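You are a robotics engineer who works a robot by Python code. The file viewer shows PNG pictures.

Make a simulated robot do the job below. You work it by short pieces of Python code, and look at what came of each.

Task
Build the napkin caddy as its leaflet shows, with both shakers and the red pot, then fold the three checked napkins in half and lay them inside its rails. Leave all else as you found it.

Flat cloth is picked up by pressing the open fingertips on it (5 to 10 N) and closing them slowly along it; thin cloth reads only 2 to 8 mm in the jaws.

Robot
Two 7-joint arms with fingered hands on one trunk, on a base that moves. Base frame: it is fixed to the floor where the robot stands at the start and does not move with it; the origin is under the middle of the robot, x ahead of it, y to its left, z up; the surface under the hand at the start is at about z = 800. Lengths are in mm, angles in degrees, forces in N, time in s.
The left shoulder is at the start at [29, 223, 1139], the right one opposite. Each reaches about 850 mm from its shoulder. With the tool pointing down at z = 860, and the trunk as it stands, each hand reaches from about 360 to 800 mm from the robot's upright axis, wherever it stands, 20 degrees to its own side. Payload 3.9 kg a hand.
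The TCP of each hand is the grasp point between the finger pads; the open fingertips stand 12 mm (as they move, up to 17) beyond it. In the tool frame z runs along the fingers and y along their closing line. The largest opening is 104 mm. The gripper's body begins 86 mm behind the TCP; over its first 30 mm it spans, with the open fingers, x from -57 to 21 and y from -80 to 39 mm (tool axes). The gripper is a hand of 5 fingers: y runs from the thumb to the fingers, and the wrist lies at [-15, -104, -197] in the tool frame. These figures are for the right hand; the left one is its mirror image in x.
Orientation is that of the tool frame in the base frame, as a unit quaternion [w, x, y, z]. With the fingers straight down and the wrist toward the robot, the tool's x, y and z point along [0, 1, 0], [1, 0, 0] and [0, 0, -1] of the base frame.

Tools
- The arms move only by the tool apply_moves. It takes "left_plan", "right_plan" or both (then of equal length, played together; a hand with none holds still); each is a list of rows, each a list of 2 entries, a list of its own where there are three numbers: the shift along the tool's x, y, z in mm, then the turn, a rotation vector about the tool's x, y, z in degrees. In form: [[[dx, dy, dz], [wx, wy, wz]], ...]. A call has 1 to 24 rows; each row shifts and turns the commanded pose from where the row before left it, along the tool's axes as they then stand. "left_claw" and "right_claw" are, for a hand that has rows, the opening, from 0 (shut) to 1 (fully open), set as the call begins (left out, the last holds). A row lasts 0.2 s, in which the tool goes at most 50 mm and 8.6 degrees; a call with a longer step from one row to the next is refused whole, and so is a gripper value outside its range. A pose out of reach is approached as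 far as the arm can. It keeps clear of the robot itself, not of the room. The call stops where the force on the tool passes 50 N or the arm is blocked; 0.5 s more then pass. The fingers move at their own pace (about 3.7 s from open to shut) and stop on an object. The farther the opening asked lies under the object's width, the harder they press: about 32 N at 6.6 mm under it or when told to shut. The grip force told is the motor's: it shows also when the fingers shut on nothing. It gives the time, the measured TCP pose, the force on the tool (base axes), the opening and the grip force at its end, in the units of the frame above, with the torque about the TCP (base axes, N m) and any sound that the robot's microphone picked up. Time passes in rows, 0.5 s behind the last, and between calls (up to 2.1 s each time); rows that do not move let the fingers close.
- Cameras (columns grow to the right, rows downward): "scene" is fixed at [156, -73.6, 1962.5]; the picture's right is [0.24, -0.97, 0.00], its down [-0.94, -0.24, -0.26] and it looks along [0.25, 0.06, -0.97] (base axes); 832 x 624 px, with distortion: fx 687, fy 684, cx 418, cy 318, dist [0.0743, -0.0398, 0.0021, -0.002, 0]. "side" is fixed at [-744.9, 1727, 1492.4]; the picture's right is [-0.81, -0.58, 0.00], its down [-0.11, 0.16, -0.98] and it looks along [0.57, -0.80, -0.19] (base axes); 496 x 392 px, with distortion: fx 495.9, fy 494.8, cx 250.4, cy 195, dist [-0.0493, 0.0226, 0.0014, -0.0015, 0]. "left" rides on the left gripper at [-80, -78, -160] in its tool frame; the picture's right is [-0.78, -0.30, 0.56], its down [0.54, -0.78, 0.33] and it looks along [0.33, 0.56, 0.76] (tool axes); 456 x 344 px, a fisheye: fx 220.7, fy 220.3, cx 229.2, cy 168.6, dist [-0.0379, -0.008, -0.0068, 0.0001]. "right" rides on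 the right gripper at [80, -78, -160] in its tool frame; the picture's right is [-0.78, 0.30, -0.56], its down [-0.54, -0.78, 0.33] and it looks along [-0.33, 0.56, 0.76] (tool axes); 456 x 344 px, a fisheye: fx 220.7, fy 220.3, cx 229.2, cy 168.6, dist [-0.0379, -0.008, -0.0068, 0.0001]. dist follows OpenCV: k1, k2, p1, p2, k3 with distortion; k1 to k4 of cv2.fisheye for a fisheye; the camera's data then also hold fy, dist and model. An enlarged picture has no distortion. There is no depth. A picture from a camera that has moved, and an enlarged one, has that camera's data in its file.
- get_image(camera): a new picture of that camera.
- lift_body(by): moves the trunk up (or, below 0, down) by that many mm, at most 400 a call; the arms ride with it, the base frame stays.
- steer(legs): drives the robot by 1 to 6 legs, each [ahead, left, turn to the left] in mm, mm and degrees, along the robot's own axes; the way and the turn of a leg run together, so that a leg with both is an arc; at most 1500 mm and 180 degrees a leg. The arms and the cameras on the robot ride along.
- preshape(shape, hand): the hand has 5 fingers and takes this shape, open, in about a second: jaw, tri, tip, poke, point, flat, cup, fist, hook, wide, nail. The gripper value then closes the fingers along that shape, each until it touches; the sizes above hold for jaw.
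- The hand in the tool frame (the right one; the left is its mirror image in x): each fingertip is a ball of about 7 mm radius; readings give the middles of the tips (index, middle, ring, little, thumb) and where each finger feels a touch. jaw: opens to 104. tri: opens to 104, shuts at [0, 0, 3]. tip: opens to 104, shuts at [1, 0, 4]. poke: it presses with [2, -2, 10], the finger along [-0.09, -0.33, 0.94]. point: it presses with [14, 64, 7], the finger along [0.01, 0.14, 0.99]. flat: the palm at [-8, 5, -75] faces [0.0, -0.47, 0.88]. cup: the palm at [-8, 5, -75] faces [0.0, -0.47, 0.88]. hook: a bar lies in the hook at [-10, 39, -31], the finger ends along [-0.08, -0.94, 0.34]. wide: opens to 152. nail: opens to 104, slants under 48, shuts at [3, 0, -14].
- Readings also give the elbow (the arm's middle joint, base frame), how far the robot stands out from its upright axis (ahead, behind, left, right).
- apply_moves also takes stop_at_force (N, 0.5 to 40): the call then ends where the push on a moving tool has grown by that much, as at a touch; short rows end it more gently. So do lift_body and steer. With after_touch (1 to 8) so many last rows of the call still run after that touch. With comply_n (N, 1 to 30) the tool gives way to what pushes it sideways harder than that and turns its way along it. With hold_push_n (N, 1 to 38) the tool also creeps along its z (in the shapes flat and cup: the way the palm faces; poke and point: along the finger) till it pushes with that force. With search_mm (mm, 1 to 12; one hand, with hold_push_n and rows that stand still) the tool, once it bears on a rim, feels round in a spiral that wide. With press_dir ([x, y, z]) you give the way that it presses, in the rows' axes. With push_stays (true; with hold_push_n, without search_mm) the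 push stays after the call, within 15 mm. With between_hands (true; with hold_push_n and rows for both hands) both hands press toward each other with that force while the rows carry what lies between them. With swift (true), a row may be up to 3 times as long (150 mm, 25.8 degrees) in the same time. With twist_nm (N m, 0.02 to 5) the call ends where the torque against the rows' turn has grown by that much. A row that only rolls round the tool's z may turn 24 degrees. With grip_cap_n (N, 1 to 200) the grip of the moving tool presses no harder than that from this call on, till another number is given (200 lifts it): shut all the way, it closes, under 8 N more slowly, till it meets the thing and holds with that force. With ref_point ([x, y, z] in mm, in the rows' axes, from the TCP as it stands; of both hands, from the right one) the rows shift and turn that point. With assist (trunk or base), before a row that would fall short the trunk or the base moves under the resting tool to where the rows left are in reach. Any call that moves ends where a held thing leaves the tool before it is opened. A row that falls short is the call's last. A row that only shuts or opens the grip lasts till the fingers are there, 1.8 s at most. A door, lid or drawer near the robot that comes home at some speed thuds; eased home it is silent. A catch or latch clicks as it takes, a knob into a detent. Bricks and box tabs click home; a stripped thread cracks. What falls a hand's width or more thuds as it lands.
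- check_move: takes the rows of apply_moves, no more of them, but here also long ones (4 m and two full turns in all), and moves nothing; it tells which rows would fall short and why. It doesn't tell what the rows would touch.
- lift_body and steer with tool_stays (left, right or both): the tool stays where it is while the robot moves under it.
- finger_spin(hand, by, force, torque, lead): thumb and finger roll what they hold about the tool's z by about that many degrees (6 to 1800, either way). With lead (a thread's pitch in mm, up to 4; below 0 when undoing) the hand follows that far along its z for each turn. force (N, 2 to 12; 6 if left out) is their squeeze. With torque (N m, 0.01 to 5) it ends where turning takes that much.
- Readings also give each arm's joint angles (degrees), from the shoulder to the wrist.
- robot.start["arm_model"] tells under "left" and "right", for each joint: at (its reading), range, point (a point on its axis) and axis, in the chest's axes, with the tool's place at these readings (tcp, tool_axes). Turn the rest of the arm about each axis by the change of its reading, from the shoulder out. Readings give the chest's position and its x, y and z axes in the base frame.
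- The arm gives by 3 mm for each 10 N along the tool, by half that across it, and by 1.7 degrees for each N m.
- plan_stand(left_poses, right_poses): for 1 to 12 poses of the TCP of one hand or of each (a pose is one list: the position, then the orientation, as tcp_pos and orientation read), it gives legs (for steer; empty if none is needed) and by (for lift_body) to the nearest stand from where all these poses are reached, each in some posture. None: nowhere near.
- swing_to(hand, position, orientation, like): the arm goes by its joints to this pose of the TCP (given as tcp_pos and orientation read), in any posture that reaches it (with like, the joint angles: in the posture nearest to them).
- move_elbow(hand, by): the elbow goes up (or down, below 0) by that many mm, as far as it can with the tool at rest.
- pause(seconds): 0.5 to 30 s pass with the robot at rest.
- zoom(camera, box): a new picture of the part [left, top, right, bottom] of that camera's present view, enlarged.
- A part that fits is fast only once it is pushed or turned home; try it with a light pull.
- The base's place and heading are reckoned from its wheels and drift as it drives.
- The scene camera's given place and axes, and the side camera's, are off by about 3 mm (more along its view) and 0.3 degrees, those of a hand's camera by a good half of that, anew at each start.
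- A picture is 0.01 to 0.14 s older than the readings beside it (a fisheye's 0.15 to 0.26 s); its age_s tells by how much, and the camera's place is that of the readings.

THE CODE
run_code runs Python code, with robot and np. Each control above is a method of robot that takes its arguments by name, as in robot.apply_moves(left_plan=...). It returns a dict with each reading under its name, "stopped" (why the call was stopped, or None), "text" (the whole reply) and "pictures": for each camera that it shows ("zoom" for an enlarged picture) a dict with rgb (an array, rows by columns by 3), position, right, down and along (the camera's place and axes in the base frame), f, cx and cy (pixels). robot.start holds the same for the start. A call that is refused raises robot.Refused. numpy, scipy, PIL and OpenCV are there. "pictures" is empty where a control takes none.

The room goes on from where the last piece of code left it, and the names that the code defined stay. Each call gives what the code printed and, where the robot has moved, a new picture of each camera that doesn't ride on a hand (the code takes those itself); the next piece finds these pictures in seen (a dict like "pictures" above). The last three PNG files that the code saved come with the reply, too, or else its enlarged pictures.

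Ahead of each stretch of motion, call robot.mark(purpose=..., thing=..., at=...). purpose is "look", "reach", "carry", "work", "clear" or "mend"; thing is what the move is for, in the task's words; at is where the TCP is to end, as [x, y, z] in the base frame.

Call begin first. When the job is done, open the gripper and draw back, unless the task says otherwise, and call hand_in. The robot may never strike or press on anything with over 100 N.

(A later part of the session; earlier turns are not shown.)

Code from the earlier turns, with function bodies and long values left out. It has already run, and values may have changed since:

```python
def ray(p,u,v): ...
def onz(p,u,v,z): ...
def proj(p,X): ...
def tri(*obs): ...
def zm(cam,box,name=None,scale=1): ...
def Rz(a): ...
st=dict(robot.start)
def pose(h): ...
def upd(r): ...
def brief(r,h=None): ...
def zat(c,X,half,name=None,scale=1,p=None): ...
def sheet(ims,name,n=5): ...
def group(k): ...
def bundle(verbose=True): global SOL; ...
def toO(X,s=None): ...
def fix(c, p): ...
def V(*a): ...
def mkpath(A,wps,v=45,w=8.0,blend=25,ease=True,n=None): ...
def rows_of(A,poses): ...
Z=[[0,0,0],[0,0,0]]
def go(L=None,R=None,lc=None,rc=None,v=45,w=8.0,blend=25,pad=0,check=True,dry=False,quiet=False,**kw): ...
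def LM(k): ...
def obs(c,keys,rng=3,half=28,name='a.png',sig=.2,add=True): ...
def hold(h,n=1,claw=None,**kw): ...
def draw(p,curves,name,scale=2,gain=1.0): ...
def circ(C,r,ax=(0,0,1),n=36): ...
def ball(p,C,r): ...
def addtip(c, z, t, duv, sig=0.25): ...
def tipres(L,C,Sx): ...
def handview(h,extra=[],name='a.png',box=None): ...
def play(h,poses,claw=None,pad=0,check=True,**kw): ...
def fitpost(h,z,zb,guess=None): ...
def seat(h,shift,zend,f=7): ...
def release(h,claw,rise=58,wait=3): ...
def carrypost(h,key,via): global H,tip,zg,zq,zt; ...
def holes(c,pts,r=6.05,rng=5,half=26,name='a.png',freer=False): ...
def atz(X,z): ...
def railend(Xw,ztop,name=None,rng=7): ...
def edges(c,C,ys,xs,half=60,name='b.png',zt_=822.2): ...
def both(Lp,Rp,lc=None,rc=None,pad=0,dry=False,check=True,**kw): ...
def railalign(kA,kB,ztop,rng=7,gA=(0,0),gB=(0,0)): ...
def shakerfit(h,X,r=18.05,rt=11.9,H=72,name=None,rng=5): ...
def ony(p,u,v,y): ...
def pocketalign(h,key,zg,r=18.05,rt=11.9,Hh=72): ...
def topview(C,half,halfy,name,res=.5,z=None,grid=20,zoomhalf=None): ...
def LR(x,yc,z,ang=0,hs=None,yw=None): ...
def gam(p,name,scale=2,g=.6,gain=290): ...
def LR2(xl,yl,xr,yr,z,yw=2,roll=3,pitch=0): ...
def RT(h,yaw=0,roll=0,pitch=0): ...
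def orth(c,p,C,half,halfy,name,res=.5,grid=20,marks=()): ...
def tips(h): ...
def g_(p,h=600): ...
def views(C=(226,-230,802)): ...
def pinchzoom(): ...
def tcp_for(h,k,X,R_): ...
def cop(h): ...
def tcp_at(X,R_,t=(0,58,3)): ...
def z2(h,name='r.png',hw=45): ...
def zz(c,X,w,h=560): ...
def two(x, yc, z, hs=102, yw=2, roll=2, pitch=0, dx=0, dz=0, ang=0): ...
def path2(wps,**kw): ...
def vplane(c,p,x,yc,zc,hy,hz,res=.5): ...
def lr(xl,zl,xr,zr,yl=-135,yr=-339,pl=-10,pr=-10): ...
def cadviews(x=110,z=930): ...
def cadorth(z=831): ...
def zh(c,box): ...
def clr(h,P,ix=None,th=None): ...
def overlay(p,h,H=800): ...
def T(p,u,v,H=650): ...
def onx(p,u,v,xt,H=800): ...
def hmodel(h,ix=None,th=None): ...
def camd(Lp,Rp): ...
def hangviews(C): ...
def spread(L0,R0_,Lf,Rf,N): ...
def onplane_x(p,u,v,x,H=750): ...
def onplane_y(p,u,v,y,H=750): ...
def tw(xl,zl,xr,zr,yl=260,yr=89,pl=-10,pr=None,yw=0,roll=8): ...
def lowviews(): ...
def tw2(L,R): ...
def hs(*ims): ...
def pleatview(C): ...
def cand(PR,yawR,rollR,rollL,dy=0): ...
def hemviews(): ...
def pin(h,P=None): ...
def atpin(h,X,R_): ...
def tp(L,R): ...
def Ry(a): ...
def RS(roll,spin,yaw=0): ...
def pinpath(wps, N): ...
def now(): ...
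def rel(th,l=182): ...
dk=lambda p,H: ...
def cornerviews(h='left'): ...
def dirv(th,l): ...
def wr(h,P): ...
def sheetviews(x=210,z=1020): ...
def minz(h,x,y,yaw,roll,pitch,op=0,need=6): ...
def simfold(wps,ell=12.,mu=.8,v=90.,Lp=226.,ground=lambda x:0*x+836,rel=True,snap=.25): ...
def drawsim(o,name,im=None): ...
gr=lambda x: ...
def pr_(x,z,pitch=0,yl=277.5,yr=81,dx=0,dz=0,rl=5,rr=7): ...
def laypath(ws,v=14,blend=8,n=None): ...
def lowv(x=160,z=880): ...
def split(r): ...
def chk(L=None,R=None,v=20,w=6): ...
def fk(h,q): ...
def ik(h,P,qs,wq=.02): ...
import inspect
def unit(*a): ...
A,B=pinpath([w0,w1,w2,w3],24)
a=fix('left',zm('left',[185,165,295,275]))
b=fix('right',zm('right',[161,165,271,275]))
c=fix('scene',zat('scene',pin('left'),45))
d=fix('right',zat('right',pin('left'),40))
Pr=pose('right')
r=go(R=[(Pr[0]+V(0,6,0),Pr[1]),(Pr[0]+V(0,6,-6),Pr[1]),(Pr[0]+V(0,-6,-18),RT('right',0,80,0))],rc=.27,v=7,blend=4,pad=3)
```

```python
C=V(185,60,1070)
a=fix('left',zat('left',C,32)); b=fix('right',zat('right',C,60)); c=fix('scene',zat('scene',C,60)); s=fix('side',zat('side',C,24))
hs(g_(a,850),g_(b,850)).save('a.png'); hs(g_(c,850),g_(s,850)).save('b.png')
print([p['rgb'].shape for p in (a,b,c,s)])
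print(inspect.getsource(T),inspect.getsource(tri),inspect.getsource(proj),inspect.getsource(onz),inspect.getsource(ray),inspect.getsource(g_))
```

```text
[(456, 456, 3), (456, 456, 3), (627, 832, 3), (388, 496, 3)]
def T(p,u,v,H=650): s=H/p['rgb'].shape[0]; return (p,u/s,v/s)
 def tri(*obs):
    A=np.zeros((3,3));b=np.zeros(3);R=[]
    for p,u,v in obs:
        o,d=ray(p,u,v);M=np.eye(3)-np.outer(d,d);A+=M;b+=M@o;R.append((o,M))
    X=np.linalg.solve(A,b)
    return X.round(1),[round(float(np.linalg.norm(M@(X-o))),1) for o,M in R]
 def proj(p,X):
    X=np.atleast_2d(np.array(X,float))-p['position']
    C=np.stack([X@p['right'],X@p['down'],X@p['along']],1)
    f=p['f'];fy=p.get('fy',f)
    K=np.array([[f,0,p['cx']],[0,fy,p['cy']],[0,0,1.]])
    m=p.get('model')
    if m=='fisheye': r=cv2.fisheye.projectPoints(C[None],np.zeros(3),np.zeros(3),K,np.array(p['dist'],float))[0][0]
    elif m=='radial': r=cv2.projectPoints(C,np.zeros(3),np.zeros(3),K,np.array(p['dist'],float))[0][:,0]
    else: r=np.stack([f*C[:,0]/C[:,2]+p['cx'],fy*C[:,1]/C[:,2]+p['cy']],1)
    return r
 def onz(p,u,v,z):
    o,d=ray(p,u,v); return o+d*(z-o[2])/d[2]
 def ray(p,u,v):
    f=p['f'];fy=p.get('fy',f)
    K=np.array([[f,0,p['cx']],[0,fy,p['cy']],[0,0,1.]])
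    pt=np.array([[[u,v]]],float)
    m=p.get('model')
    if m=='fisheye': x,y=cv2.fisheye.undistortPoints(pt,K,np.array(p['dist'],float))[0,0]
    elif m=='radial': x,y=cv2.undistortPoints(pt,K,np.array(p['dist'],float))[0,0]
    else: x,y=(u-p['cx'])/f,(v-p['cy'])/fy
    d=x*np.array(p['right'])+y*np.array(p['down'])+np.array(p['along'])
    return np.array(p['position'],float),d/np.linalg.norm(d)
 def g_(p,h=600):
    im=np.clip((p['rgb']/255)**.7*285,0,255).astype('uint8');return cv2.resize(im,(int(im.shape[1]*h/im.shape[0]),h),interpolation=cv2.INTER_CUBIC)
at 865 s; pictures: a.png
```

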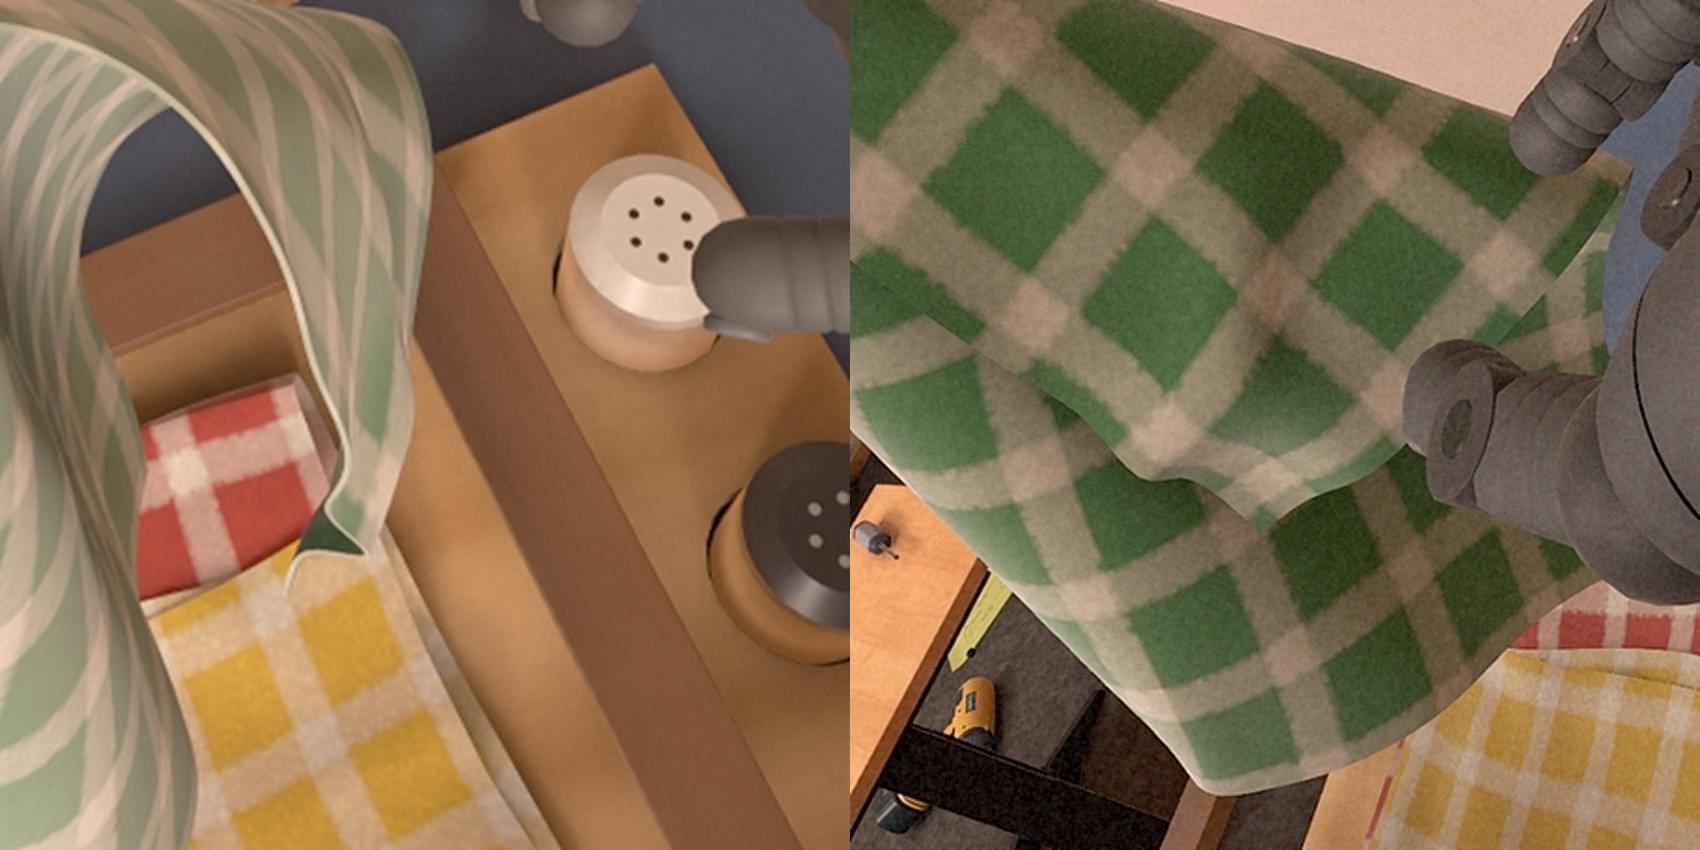

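View /tmp/b.png

```text
The path /tmp/b.png does not exist. Please provide a valid path.
```

```python
hs(g_(c,700),g_(s,700)).save('c.png')
```

```text
at 865 s; pictures: c.png
```

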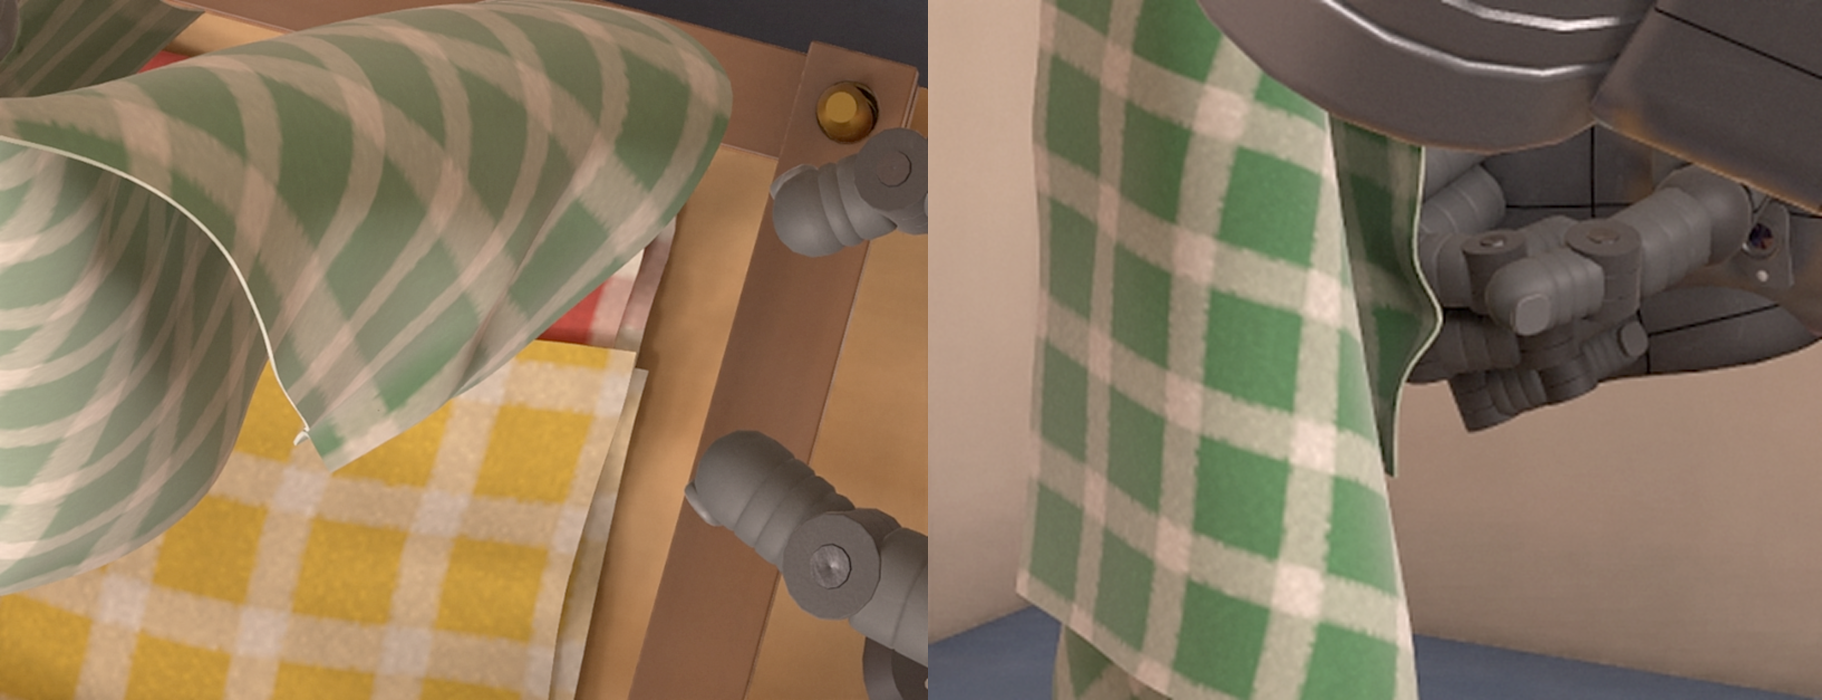

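```python
print('tip',tri(T(a,288,596,850),T(b,418,531,850),T(c,298,445,700),T(s,465,476,700)))
print('kink',tri(T(a,363,554,850),T(b,300,479,850),T(c,332,470,700),T(s,512,322,700)))
print('in-kink',tri(T(a,328,508,850),T(b,245,430,850),T(c,305,428,700)))
def epi(p,u,v,H,q,Hq,zs):
    o,d=ray(*T(p,u,v,H)); out=[]
    for t in zs:
        X=o+d*t; out.append((X.round(0).tolist(),(proj(q,X)[0]*Hq/q['rgb'].shape[0]).round(0).tolist()))
    return out
for uv in [(560,443),(660,335),(770,180),(150,360),(313,435),(415,480),(430,290),(295,170),(645,270)]:
    o,d=ray(*T(b,*uv,850))
    print(uv,[( (o+d*t).round(0).tolist(),(proj(c,o+d*t)[0]*700/627).round(0).tolist(),(proj(a,o+d*t)[0]*850/456).round(0).tolist()) for t in (215,225,235,245)])
print(tips('right'))
```

```text
tip (array([ 165.3,   83.7, 1053.8]), [2.1, 1.5, 1.6, 2.3])
kink (array([ 162.1,   72.1, 1085.3]), [1.4, 1.8, 2.0, 1.7])
in-kink (array([ 166.4,   75.4, 1095.4]), [0.7, 2.5, 2.7])
(560, 443) [([174.0, 30.0, 1068.0], [608.0, 475.0], [601.0, 362.0]), ([177.0, 38.0, 1062.0], [569.0, 450.0], [538.0, 375.0]), ([179.0, 46.0, 1056.0], [531.0, 425.0], [477.0, 387.0]), ([182.0, 54.0, 1051.0], [493.0, 401.0], [418.0, 398.0])]
(660, 335) [([194.0, 20.0, 1064.0], [700.0, 375.0], [594.0, 215.0]), ([197.0, 28.0, 1058.0], [665.0, 346.0], [533.0, 223.0]), ([200.0, 35.0, 1052.0], [631.0, 318.0], [474.0, 231.0]), ([204.0, 42.0, 1047.0], [597.0, 290.0], [418.0, 239.0])]
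(770, 180) [([220.0, 6.0, 1064.0], [826.0, 241.0], [591.0, 20.0]), ([225.0, 12.0, 1058.0], [796.0, 207.0], [532.0, 23.0]), ([229.0, 19.0, 1053.0], [766.0, 174.0], [476.0, 26.0]), ([234.0, 26.0, 1047.0], [738.0, 141.0], [422.0, 29.0])]
(150, 360) [([163.0, 59.0, 1120.0], [369.0, 483.0], [452.0, 454.0]), ([165.0, 69.0, 1117.0], [317.0, 457.0], [373.0, 472.0]), ([167.0, 78.0, 1114.0], [267.0, 431.0], [296.0, 489.0]), ([169.0, 87.0, 1111.0], [217.0, 405.0], [222.0, 505.0])]
(313, 435) [([163.0, 50.0, 1096.0], [449.0, 508.0], [521.0, 462.0]), ([165.0, 59.0, 1092.0], [402.0, 484.0], [449.0, 478.0]), ([166.0, 67.0, 1088.0], [356.0, 459.0], [379.0, 494.0]), ([168.0, 76.0, 1084.0], [311.0, 435.0], [312.0, 510.0])]
(415, 480) [([162.0, 42.0, 1082.0], [506.0, 526.0], [571.0, 462.0]), ([164.0, 51.0, 1077.0], [462.0, 503.0], [504.0, 477.0]), ([166.0, 59.0, 1072.0], [419.0, 480.0], [438.0, 493.0]), ([168.0, 68.0, 1067.0], [377.0, 457.0], [375.0, 508.0])]
(430, 290) [([188.0, 41.0, 1093.0], [547.0, 368.0], [486.0, 261.0]), ([191.0, 50.0, 1089.0], [505.0, 338.0], [416.0, 271.0]), ([194.0, 58.0, 1085.0], [463.0, 309.0], [350.0, 281.0]), ([197.0, 66.0, 1080.0], [422.0, 279.0], [285.0, 291.0])]
(295, 170) [([195.0, 49.0, 1119.0], [490.0, 297.0], [401.0, 184.0]), ([198.0, 58.0, 1116.0], [444.0, 263.0], [325.0, 192.0]), ([202.0, 67.0, 1113.0], [399.0, 229.0], [252.0, 201.0]), ([205.0, 76.0, 1109.0], [354.0, 196.0], [181.0, 209.0])]
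(645, 270) [([202.0, 21.0, 1070.0], [704.0, 323.0], [561.0, 156.0]), ([206.0, 28.0, 1065.0], [669.0, 292.0], [499.0, 162.0]), ([209.0, 36.0, 1059.0], [635.0, 261.0], [440.0, 169.0]), ([213.0, 44.0, 1054.0], [601.0, 231.0], [382.0, 175.0])]
[array([ 220.8 ,    8.83, 1078.52]), array([ 195.52,  -43.84, 1078.55]), array([ 177.9 ,    6.66, 1078.22])]
at 865 s; pictures: none, as the robot has not moved
```

```python
Lp=pin('left')
# outline of the hanging cone in the scene picture
for nm,uv,z in [('n1',(210,490),985),('n2',(100,568),990),('n3',(245,410),975),('n0',(0,595),1000)]:
    X=onz(*T(c,*uv,700),z); k=(Lp[2]-1072)/(Lp[2]-z)
    print(nm,X.round(0),'at 1072',(Lp+(X-Lp)*k).round(0),'side',(proj(s,X)[0]*700/388).round(0),'right',(proj(b,X)[0]*850/456).round(0),'left',(proj(a,X)[0]*850/456).round(0))
G=V(177,62,1072)
print((proj(b,G)[0]*850/456).round(0),(proj(c,G)[0]*700/627).round(0),(proj(a,G)[0]*850/456).round(0))
for th,Ln in [(55,V(215,100,1252)),(65,V(220,95,1252)),(75,V(225,90,1252))]:
    Gn=Ln+Rz(th)@(G-Lp); Rr=RT('right',-118+th,84,0)
    pre=(Gn-Rr@V(0,0,60),Rr)
    LL=atpin('left',Ln,RT('left',th,18,0))
    ql,el=ik('left',LL,np.array(st['left_joint angles'])); qr,er=ik('right',(Gn,Rr),np.array(st['right_joint angles']))
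    print(th,Gn.round(0),pre[0].round(0),ql.round(0),round(el,1),qr.round(0),round(er,1),[p.round(0).tolist() for p in fk('right',qr)[2][3:]],camd(LL,(Gn,Rr)))
```

```text
n1 [156. 108. 985.] at 1072 [ 170.  109. 1072.] side [449. 830.] right [583. 689.] left [194. 741.]
n2 [138. 122. 990.] at 1072 [ 158.  119. 1072.] side [492. 835.] right [496. 760.] left [159. 884.]
n3 [171. 108. 975.] at 1072 [ 181.  109. 1072.] side [386. 865.] right [638. 632.] left [163. 654.]
n0 [ 130.  136. 1000.] at 1072 [ 150.  129. 1072.] side [497. 808.] right [410. 778.] left [ 97. 972.]
[432. 416.] [421. 409.] [381. 424.]
55 [ 243.   52. 1071.] [ 190.   25. 1077.] [ 128.   19.  -82.   81.   77. -115.  113.] 0.0 [  72.    7.  -80.  107.  -18. -108.  165.] 0.0 [[36.0, -241.0, 1017.0], [43.0, -144.0, 1032.0], [20.0, 55.0, 1077.0], [74.0, 46.0, 1072.0]] 292.0
65 [ 256.   53. 1071.] [ 209.   17. 1077.] [ 133.   14.  -91.   75.   82. -115.  121.] 0.0 [ 70.  14. -77. 110. -16. -94. 162.] 0.0 [[28.0, -278.0, 1009.0], [43.0, -182.0, 1026.0], [35.0, 17.0, 1077.0], [90.0, 17.0, 1072.0]] 292.0
75 [ 268.   55. 1071.] [ 227.   11. 1077.] [ 137.    8.  -99.   68.   89. -115.  127.] 0.0 [ 69.  19. -73. 111. -12. -78. 160.] 0.0 [[19.0, -311.0, 1005.0], [44.0, -217.0, 1023.0], [57.0, -19.0, 1077.0], [111.0, -9.0, 1072.0]] 292.0
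at 865 s; pictures: none, as the robot has not moved
```

```python
th=45;Ln=V(212,105,1252)
tf=lambda X: Ln+Rz(th)@(V(*X)-Lp)
Gn=tf(G); Rr=RT('right',-98+th,85,0)
pre=(tf((134,73,1074)),Rr)
LL=atpin('left',Ln,RT('left',th,17,0))
print(Gn.round(1),pre[0].round(1),camd(LL,pre))
print(chk(L=[LL],R=[pre,(Gn,Rr)]))
robot.mark(purpose='reach',thing='green napkin, second corner',at=Gn.round(0).tolist())
r=go(L=[LL],R=[pre],rc=.30,v=20,w=5,pad=4)
if r is not None:
    C=Gn
    a=fix('left',zat('left',C,30)); b=fix('right',zat('right',C,55)); c=fix('scene',zat('scene',C,50)); s=fix('side',zat('side',C,22))
    hs(g_(a,800),g_(b,800)).save('a.png'); hs(g_(c,700),g_(s,700)).save('c.png')
```

```text
[ 231.7   53.1 1070.9] [ 193.5   30.5 1072.9] 307.0
(13, 'every row is in reach')
left pos [211.7, 105.3, 1254.6] F [0.7, -0.3, 0.0] T [0.04, 0.11, 0.04] open 0.0 grip 8.0 q [134.8, 23.3, -90.6, 84.9, 85.1, -103.8, 105.5] elbow [-43.0, 336.0, 1337.0]
right pos [193.7, 30.4, 1072.6] F [-1.1, -0.2, 1.0] T [0.01, 0.17, -0.01] open 30.7 grip 0.0 q [52.9, 11.9, -65.7, 124.1, -29.6, -96.7, 146.1] elbow [-20.0, -271.0, 928.0]
t 868.7 stopped None base [-302.7, 1.6, 0.8] chest [-311.5, -1.1, 1137.5]
  > left joints allow a turn about the tool's z of: [180.0, -70.0]
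  > right joints allow a turn about the tool's z of: [70.0, -320.0]
at 872 s; pictures: scene, side, a.png, c.png
```

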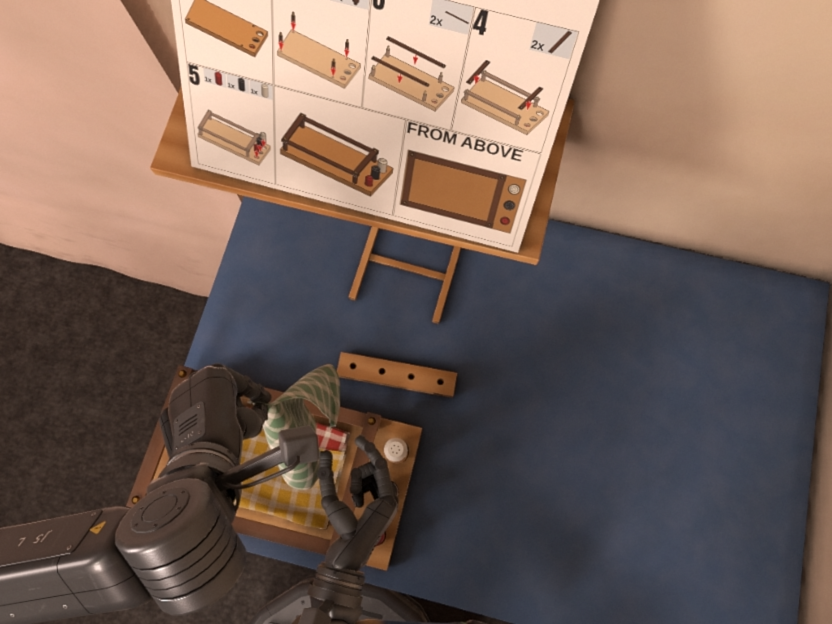

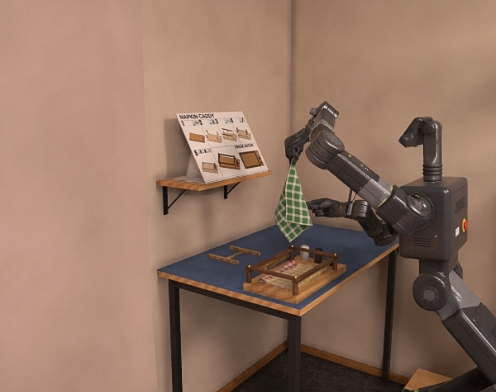

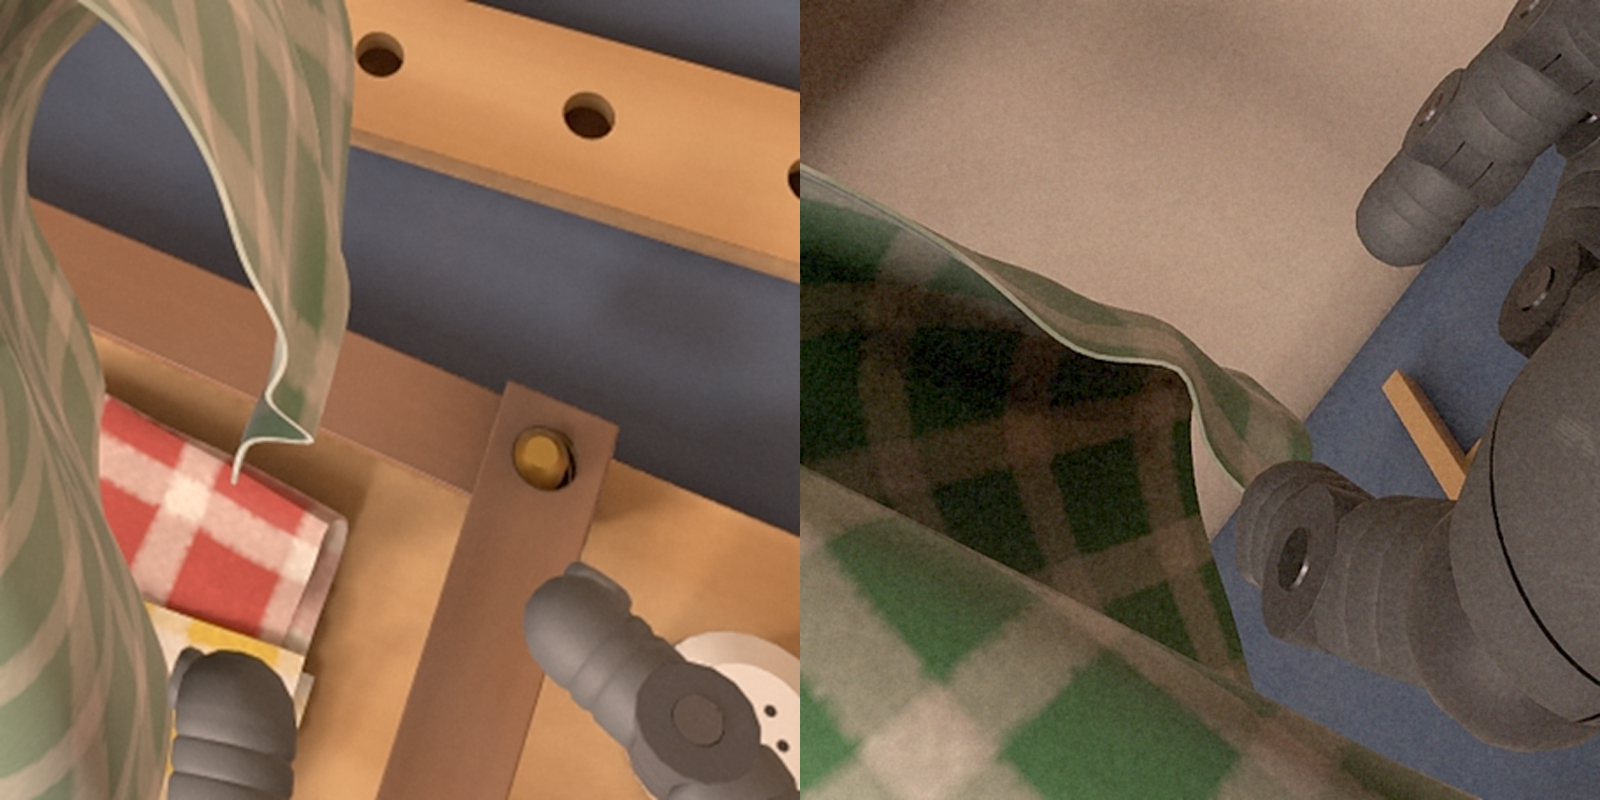

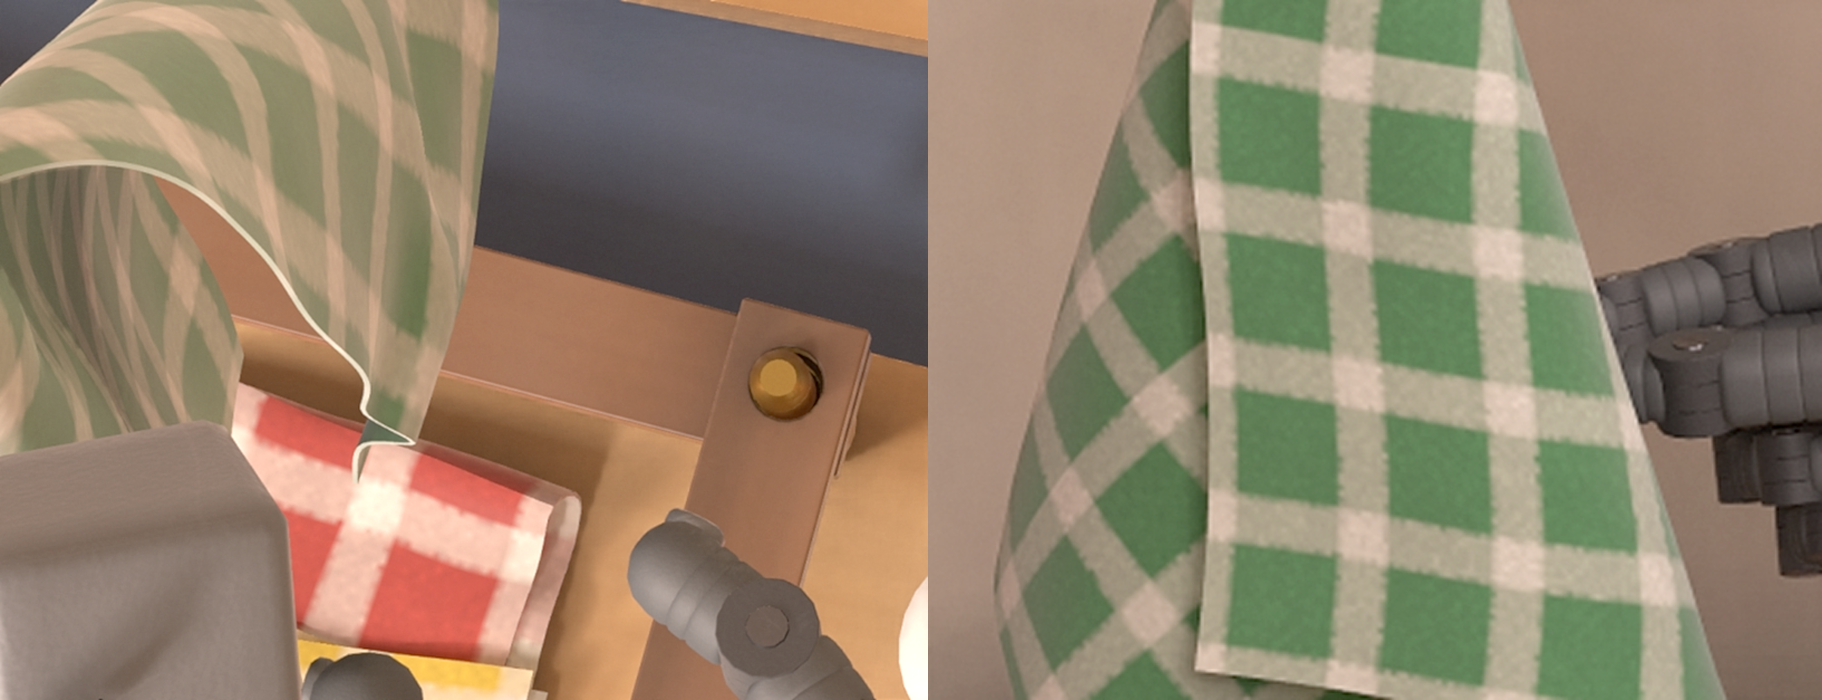

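```python
P=pose('right'); loc=lambda X:(P[1].T@(X-P[0])).round(1)
tip=tri(T(a,235,484,800),T(c,358,482,700)); kk=tri(T(a,312,441,800),T(c,414,442,700),T(b,385,375,800)); ik_=tri(T(a,268,393,800),T(c,364,410,700),T(b,290,355,800))
mid=tri(T(a,248,447,800),T(c,361,449,700),T(b,415,455,800))
for n,X in [('tip',tip),('kink',kk),('in',ik_),('mid',mid)]: print(n,X,loc(X[0]))
print('pred tip',tf((165.3,83.7,1053.8)),'pred kink',tf((162.1,72.1,1085.3)))
for X in [(182,53,1051),(203,41,1047),(194,58,1085),(177,62,1072)]:
    Y=tf(X); print(Y.round(0),loc(Y),(proj(b,Y)[0]*800/456).round(0),(proj(c,Y)[0]*700/627).round(0),(proj(a,Y)[0]*800/456).round(0))
print(st['right_fingertips'])
for X in tips('right')[::2]: print((proj(b,X)[0]*800/456).round(0),(proj(c,X)[0]*700/627).round(0),(proj(a,X)[0]*800/456).round(0))
```

```text
tip (array([ 213.3,   65.4, 1034.4]), [2.6, 2.6]) [-34.9 -16.1  39.9]
kink (array([ 218. ,   52.8, 1081.6]), [1.9, 1.8, 0.2]) [11.8 -3.2 32. ]
in (array([ 219.8,   58.6, 1094.5]), [1.7, 1.6, 0.6]) [25.1 -6.7 35.8]
mid (array([ 215.6,   60.9, 1070.8]), [2.5, 2.4, 1.0]) [  1.3 -11.1  35.9]
pred tip [ 208.06   60.21 1052.67] pred kink [ 214.     49.74 1084.17]
[ 242.   50. 1050.] [-18.4  13.   51.9] [515. 394.] [503. 322.] [387. 315.]
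[ 265.   57. 1046.] [-20.5  22.   74.6] [477. 375.] [508. 157.] [393. 162.]
[ 247.   62. 1084.] [16.5  6.5 60.2] [307. 339.] [403. 235.] [311. 202.]
[ 232.   53. 1071.] [ 2.   4.8 44. ] [421. 372.] [448. 367.] [345. 345.]
[[-0.4, 22.8, 3.8], [-8.4, -4.1, -47.5], [-24.5, -6.5, -56.2], [-37.1, -9.3, -61.7], [-0.3, -22.9, 2.7]]
[609. 222.] [675. 585.] [587. 619.]
[506. 520.] [368. 725.] [249. 703.]
at 872 s; pictures: none, as the robot has not moved
```

```python
P=pose('right'); W=lambda *x:(P[0]+P[1]@V(*x),P[1])
r=go(R=[W(-1,-5,22),W(-1.5,-4.5,35),W(-2,0,48)],v=10,blend=6,pad=3)
a,s,b,c=cornerviews('right')
```

```text
right pos [231.9, 59.3, 1066.3] F [-1.0, 0.0, 0.5] T [0.02, 0.11, -0.03] open 30.7 grip 0.0 q [55.0, 7.9, -65.3, 113.6, -28.8, -91.1, 148.5] elbow [-11.0, -248.0, 935.0]
t 877.7 stopped None base [-302.7, 1.6, 0.8] chest [-311.1, -0.9, 1136.6]
  > right joints allow a turn about the tool's z of: [70.0, -300.0]
closing line [[429.0, 481.0], [458.0, 397.0], [485.0, 318.0], [511.0, 244.0], [535.0, 175.0]]
at 881 s; pictures: scene, side, l.png, r.png
```

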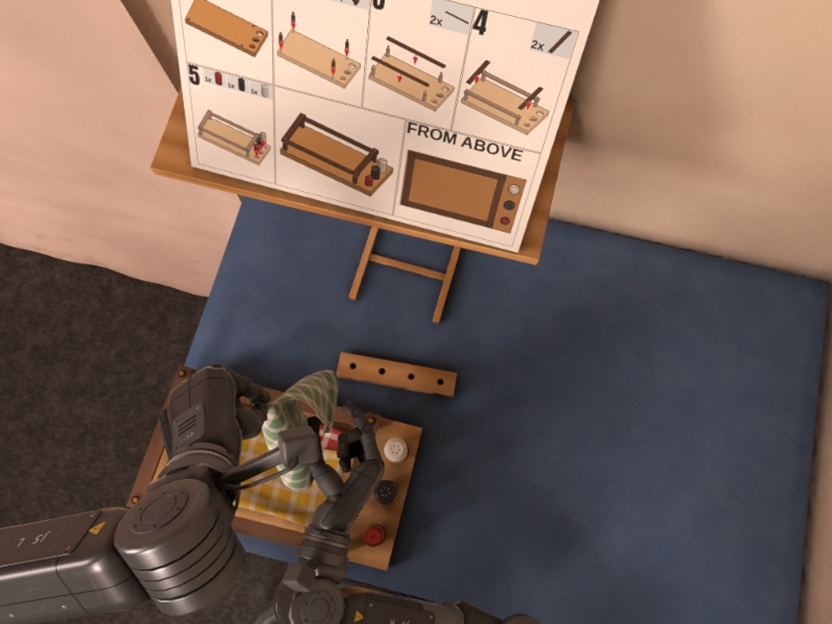

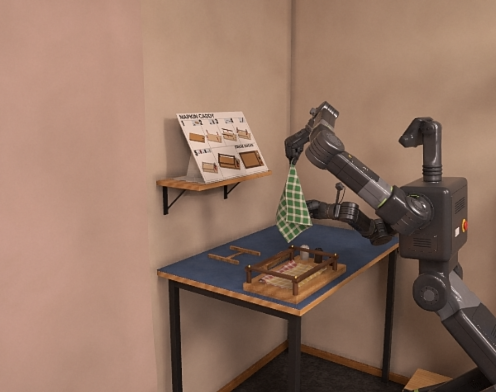

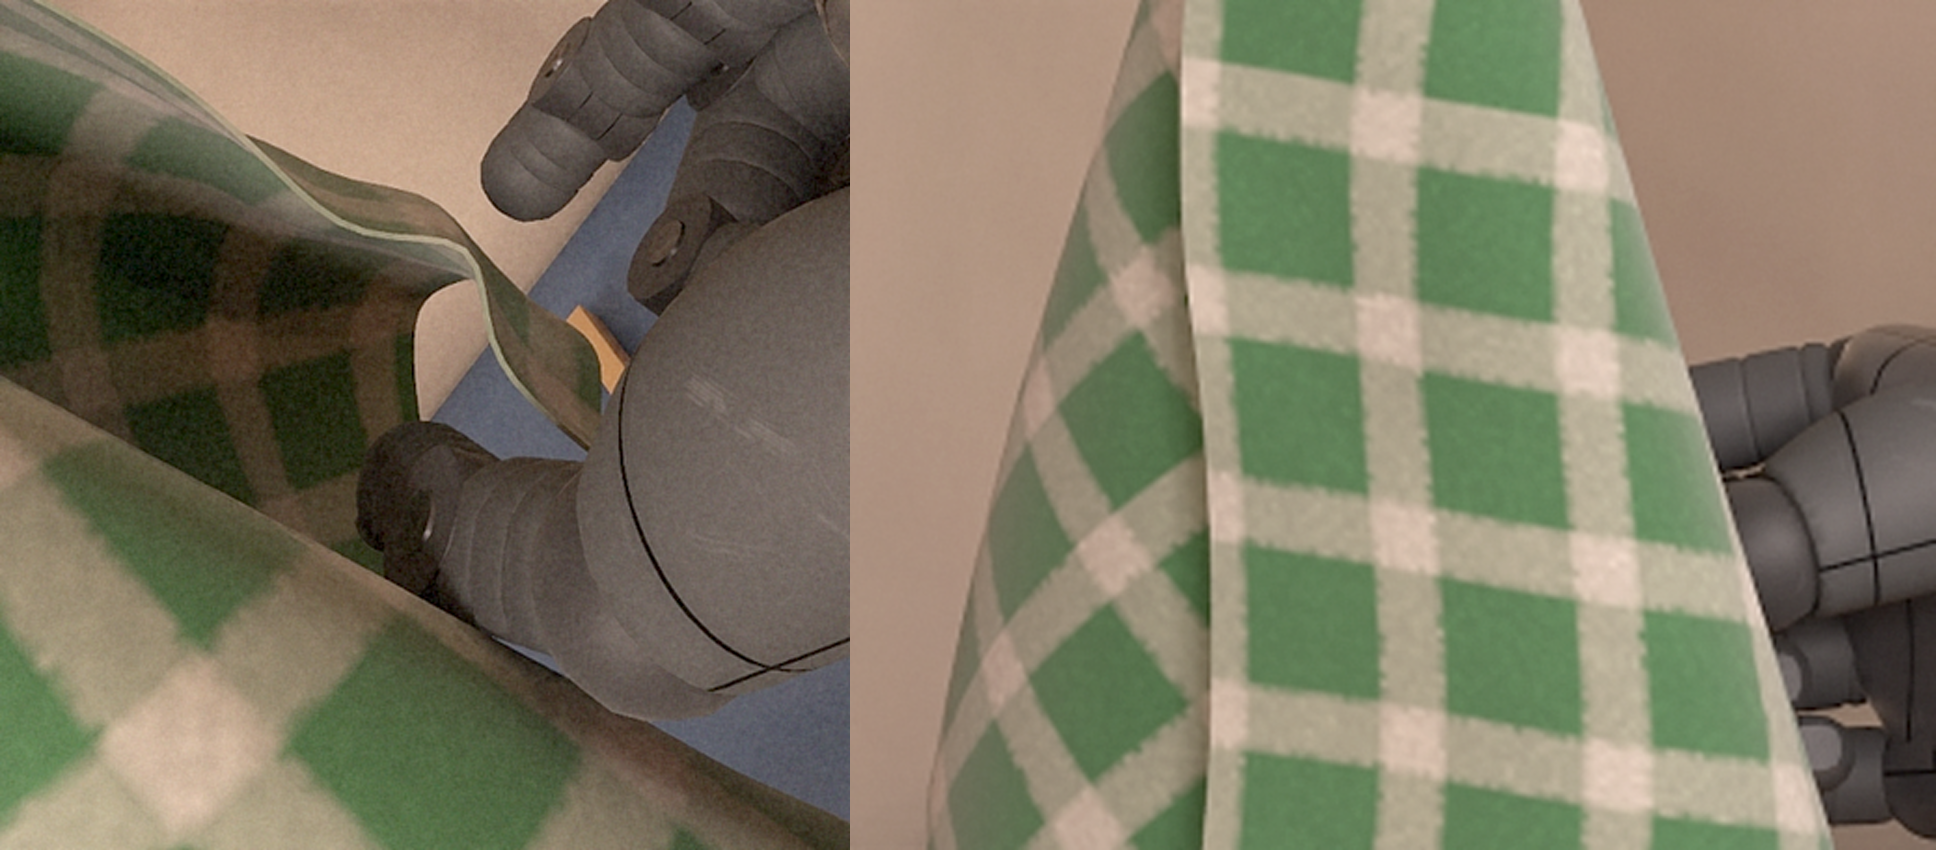

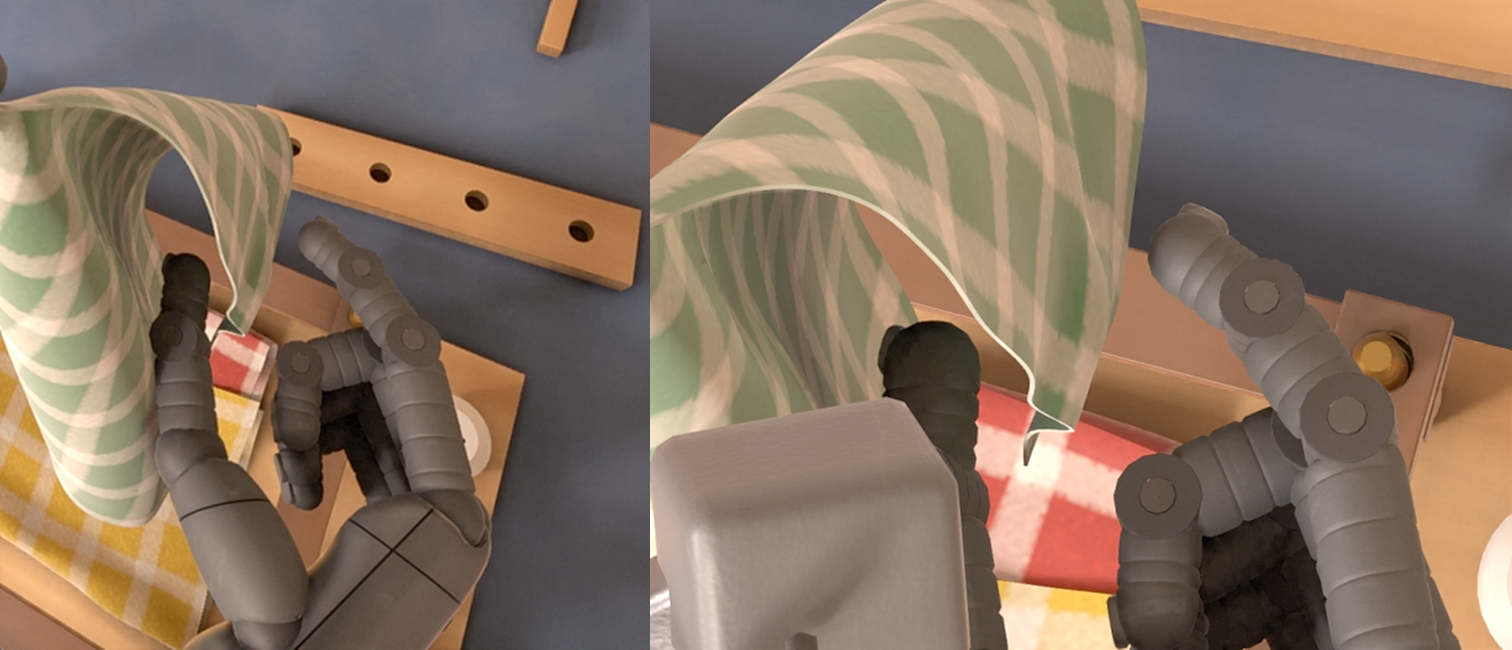

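```python
P=pose('right'); loc=lambda X:(P[1].T@(X-P[0])).round(1)
kk=tri(T(b,244,334,650),T(c,424,430,650),T(a,468,248,850)); ik_=tri(T(b,226,314,650),T(c,382,405,650),T(a,355,230,850)); mid=tri(T(c,381,435,650),T(a,508,375,850))
for n,X in [('kink',kk),('in',ik_),('mid',mid)]: print(n,X,loc(X[0]))
for z in (1045,1050,1055):
    X=onz(*T(c,376,465,650),z); print('tip',X.round(1),loc(X),(proj(a,X)[0]*850/456).round(0))
for X in tips('right')[::2]: print((proj(c,X)[0]*650/627).round(0)+[650,0],(proj(b,X)[0]*650/456).round(0))
# hem AD seen from the right camera
for uv in [(597,345),(570,325),(440,287),(415,325)]:
    o,d=ray(*T(a,*uv,850))
    print(uv,[(loc(o+d*t).tolist(),(proj(c,o+d*t)[0]*650/627).round(0)+[650,0]) for t in (200,210,220,240,260)])
```

```text
kink (array([ 211.8,   52.7, 1085.3]), [5.7, 5.0, 1.4]) [ 17.2  -6.9 -21.6]
in (array([ 213.6,   58.6, 1096.8]), [5.4, 4.5, 1.5]) [ 29.1 -10.5 -17.6]
mid (array([ 215. ,   61. , 1069.2]), [0.7, 0.7]) [  1.8 -11.6 -12.6]
tip [ 211.7   63.3 1045. ] [-22.4 -15.5 -11.8] [651. 491.]
tip [ 211.4   62.6 1050. ] [-17.5 -15.  -13. ] [628. 469.]
tip [ 211.1   61.8 1055. ] [-12.5 -14.6 -14.1] [604. 447.]
[1186.  266.] [322. 238.]
[933. 380.] [192. 273.]
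(597, 345) [([-13.3, 1.3, -4.5], array([1095.,  377.])), ([-18.1, 5.2, 3.4], array([1104.,  331.])), ([-22.8, 9.1, 11.3], array([1113.,  285.])), ([-32.4, 17.0, 27.0], array([1131.,  197.])), ([-41.9, 24.8, 42.7], array([1149.,  112.]))]
(570, 325) [([-9.5, 2.5, -2.8], array([1095.,  360.])), ([-14.0, 6.5, 5.1], array([1104.,  314.])), ([-18.6, 10.5, 13.1], array([1113.,  268.])), ([-27.7, 18.5, 29.0], array([1131.,  178.])), ([-36.9, 26.5, 44.9], array([1149.,   90.]))]
(440, 287) [([6.2, 1.5, 5.7], array([1058.,  298.])), ([2.4, 5.5, 14.1], array([1065.,  248.])), ([-1.4, 9.4, 22.4], array([1073.,  198.])), ([-8.9, 17.3, 39.2], array([1089.,  102.])), ([-16.5, 25.2, 55.9], array([1104.,    8.]))]
(415, 325) [([6.5, -3.8, 8.2], array([1022.,  296.])), ([2.7, -0.1, 16.7], array([1029.,  246.])), ([-1.0, 3.6, 25.2], array([1035.,  197.])), ([-8.6, 10.9, 42.2], array([1047.,  100.])), ([-16.1, 18.3, 59.2], array([1059.,    6.]))]
at 881 s; pictures: none, as the robot has not moved
```

```python
r=upd(robot.apply_moves(right_plan=[[[0,0,-1.5],[0,0,0]]]*2+[Z]*4,right_claw=0,grip_cap_n=8)); brief(r); print(r['left_fingertips'],r['right_fingertips'])
a,s,b,c=cornerviews('right')
print(pin('left'),pin('right'),np.linalg.norm(pin('left')-pin('right')))
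```

```text
left pos [211.0, 105.8, 1254.5] F [0.6, -0.3, -0.2] T [0.04, 0.08, 0.03] open 0.0 grip 7.8 q [134.9, 23.3, -90.5, 84.9, 85.2, -103.9, 105.6] elbow [-43.0, 336.0, 1336.0]
right pos [229.2, 57.3, 1066.1] F [-1.1, 0.0, 0.9] T [0.02, 0.15, -0.03] open 0.0 grip 6.0 q [54.7, 8.2, -65.3, 114.4, -29.0, -91.5, 148.4] elbow [-12.0, -250.0, 933.0]
t 882.6 stopped None base [-302.7, 1.6, 0.8] chest [-311.1, -0.9, 1136.6]
  > right joints allow a turn about the tool's z of: [70.0, -310.0]
[[-3.5, 5.1, 4.4], [9.0, -1.7, -59.0], [25.2, -3.8, -66.1], [37.1, -4.9, -69.4], [5.4, -3.9, 2.2]] [[0.7, 6.5, 5.0], [-8.4, -4.1, -47.5], [-24.5, -6.5, -56.2], [-37.1, -9.3, -61.7], [-1.0, -7.3, 4.1]]
closing line [[467.0, 371.0], [472.0, 346.0], [477.0, 321.0], [482.0, 297.0], [487.0, 273.0]]
[ 211.47  106.2  1251.07] [ 232.56   60.35 1065.56] 192.25031086932336
at 886 s; pictures: scene, side, l.png, r.png
```

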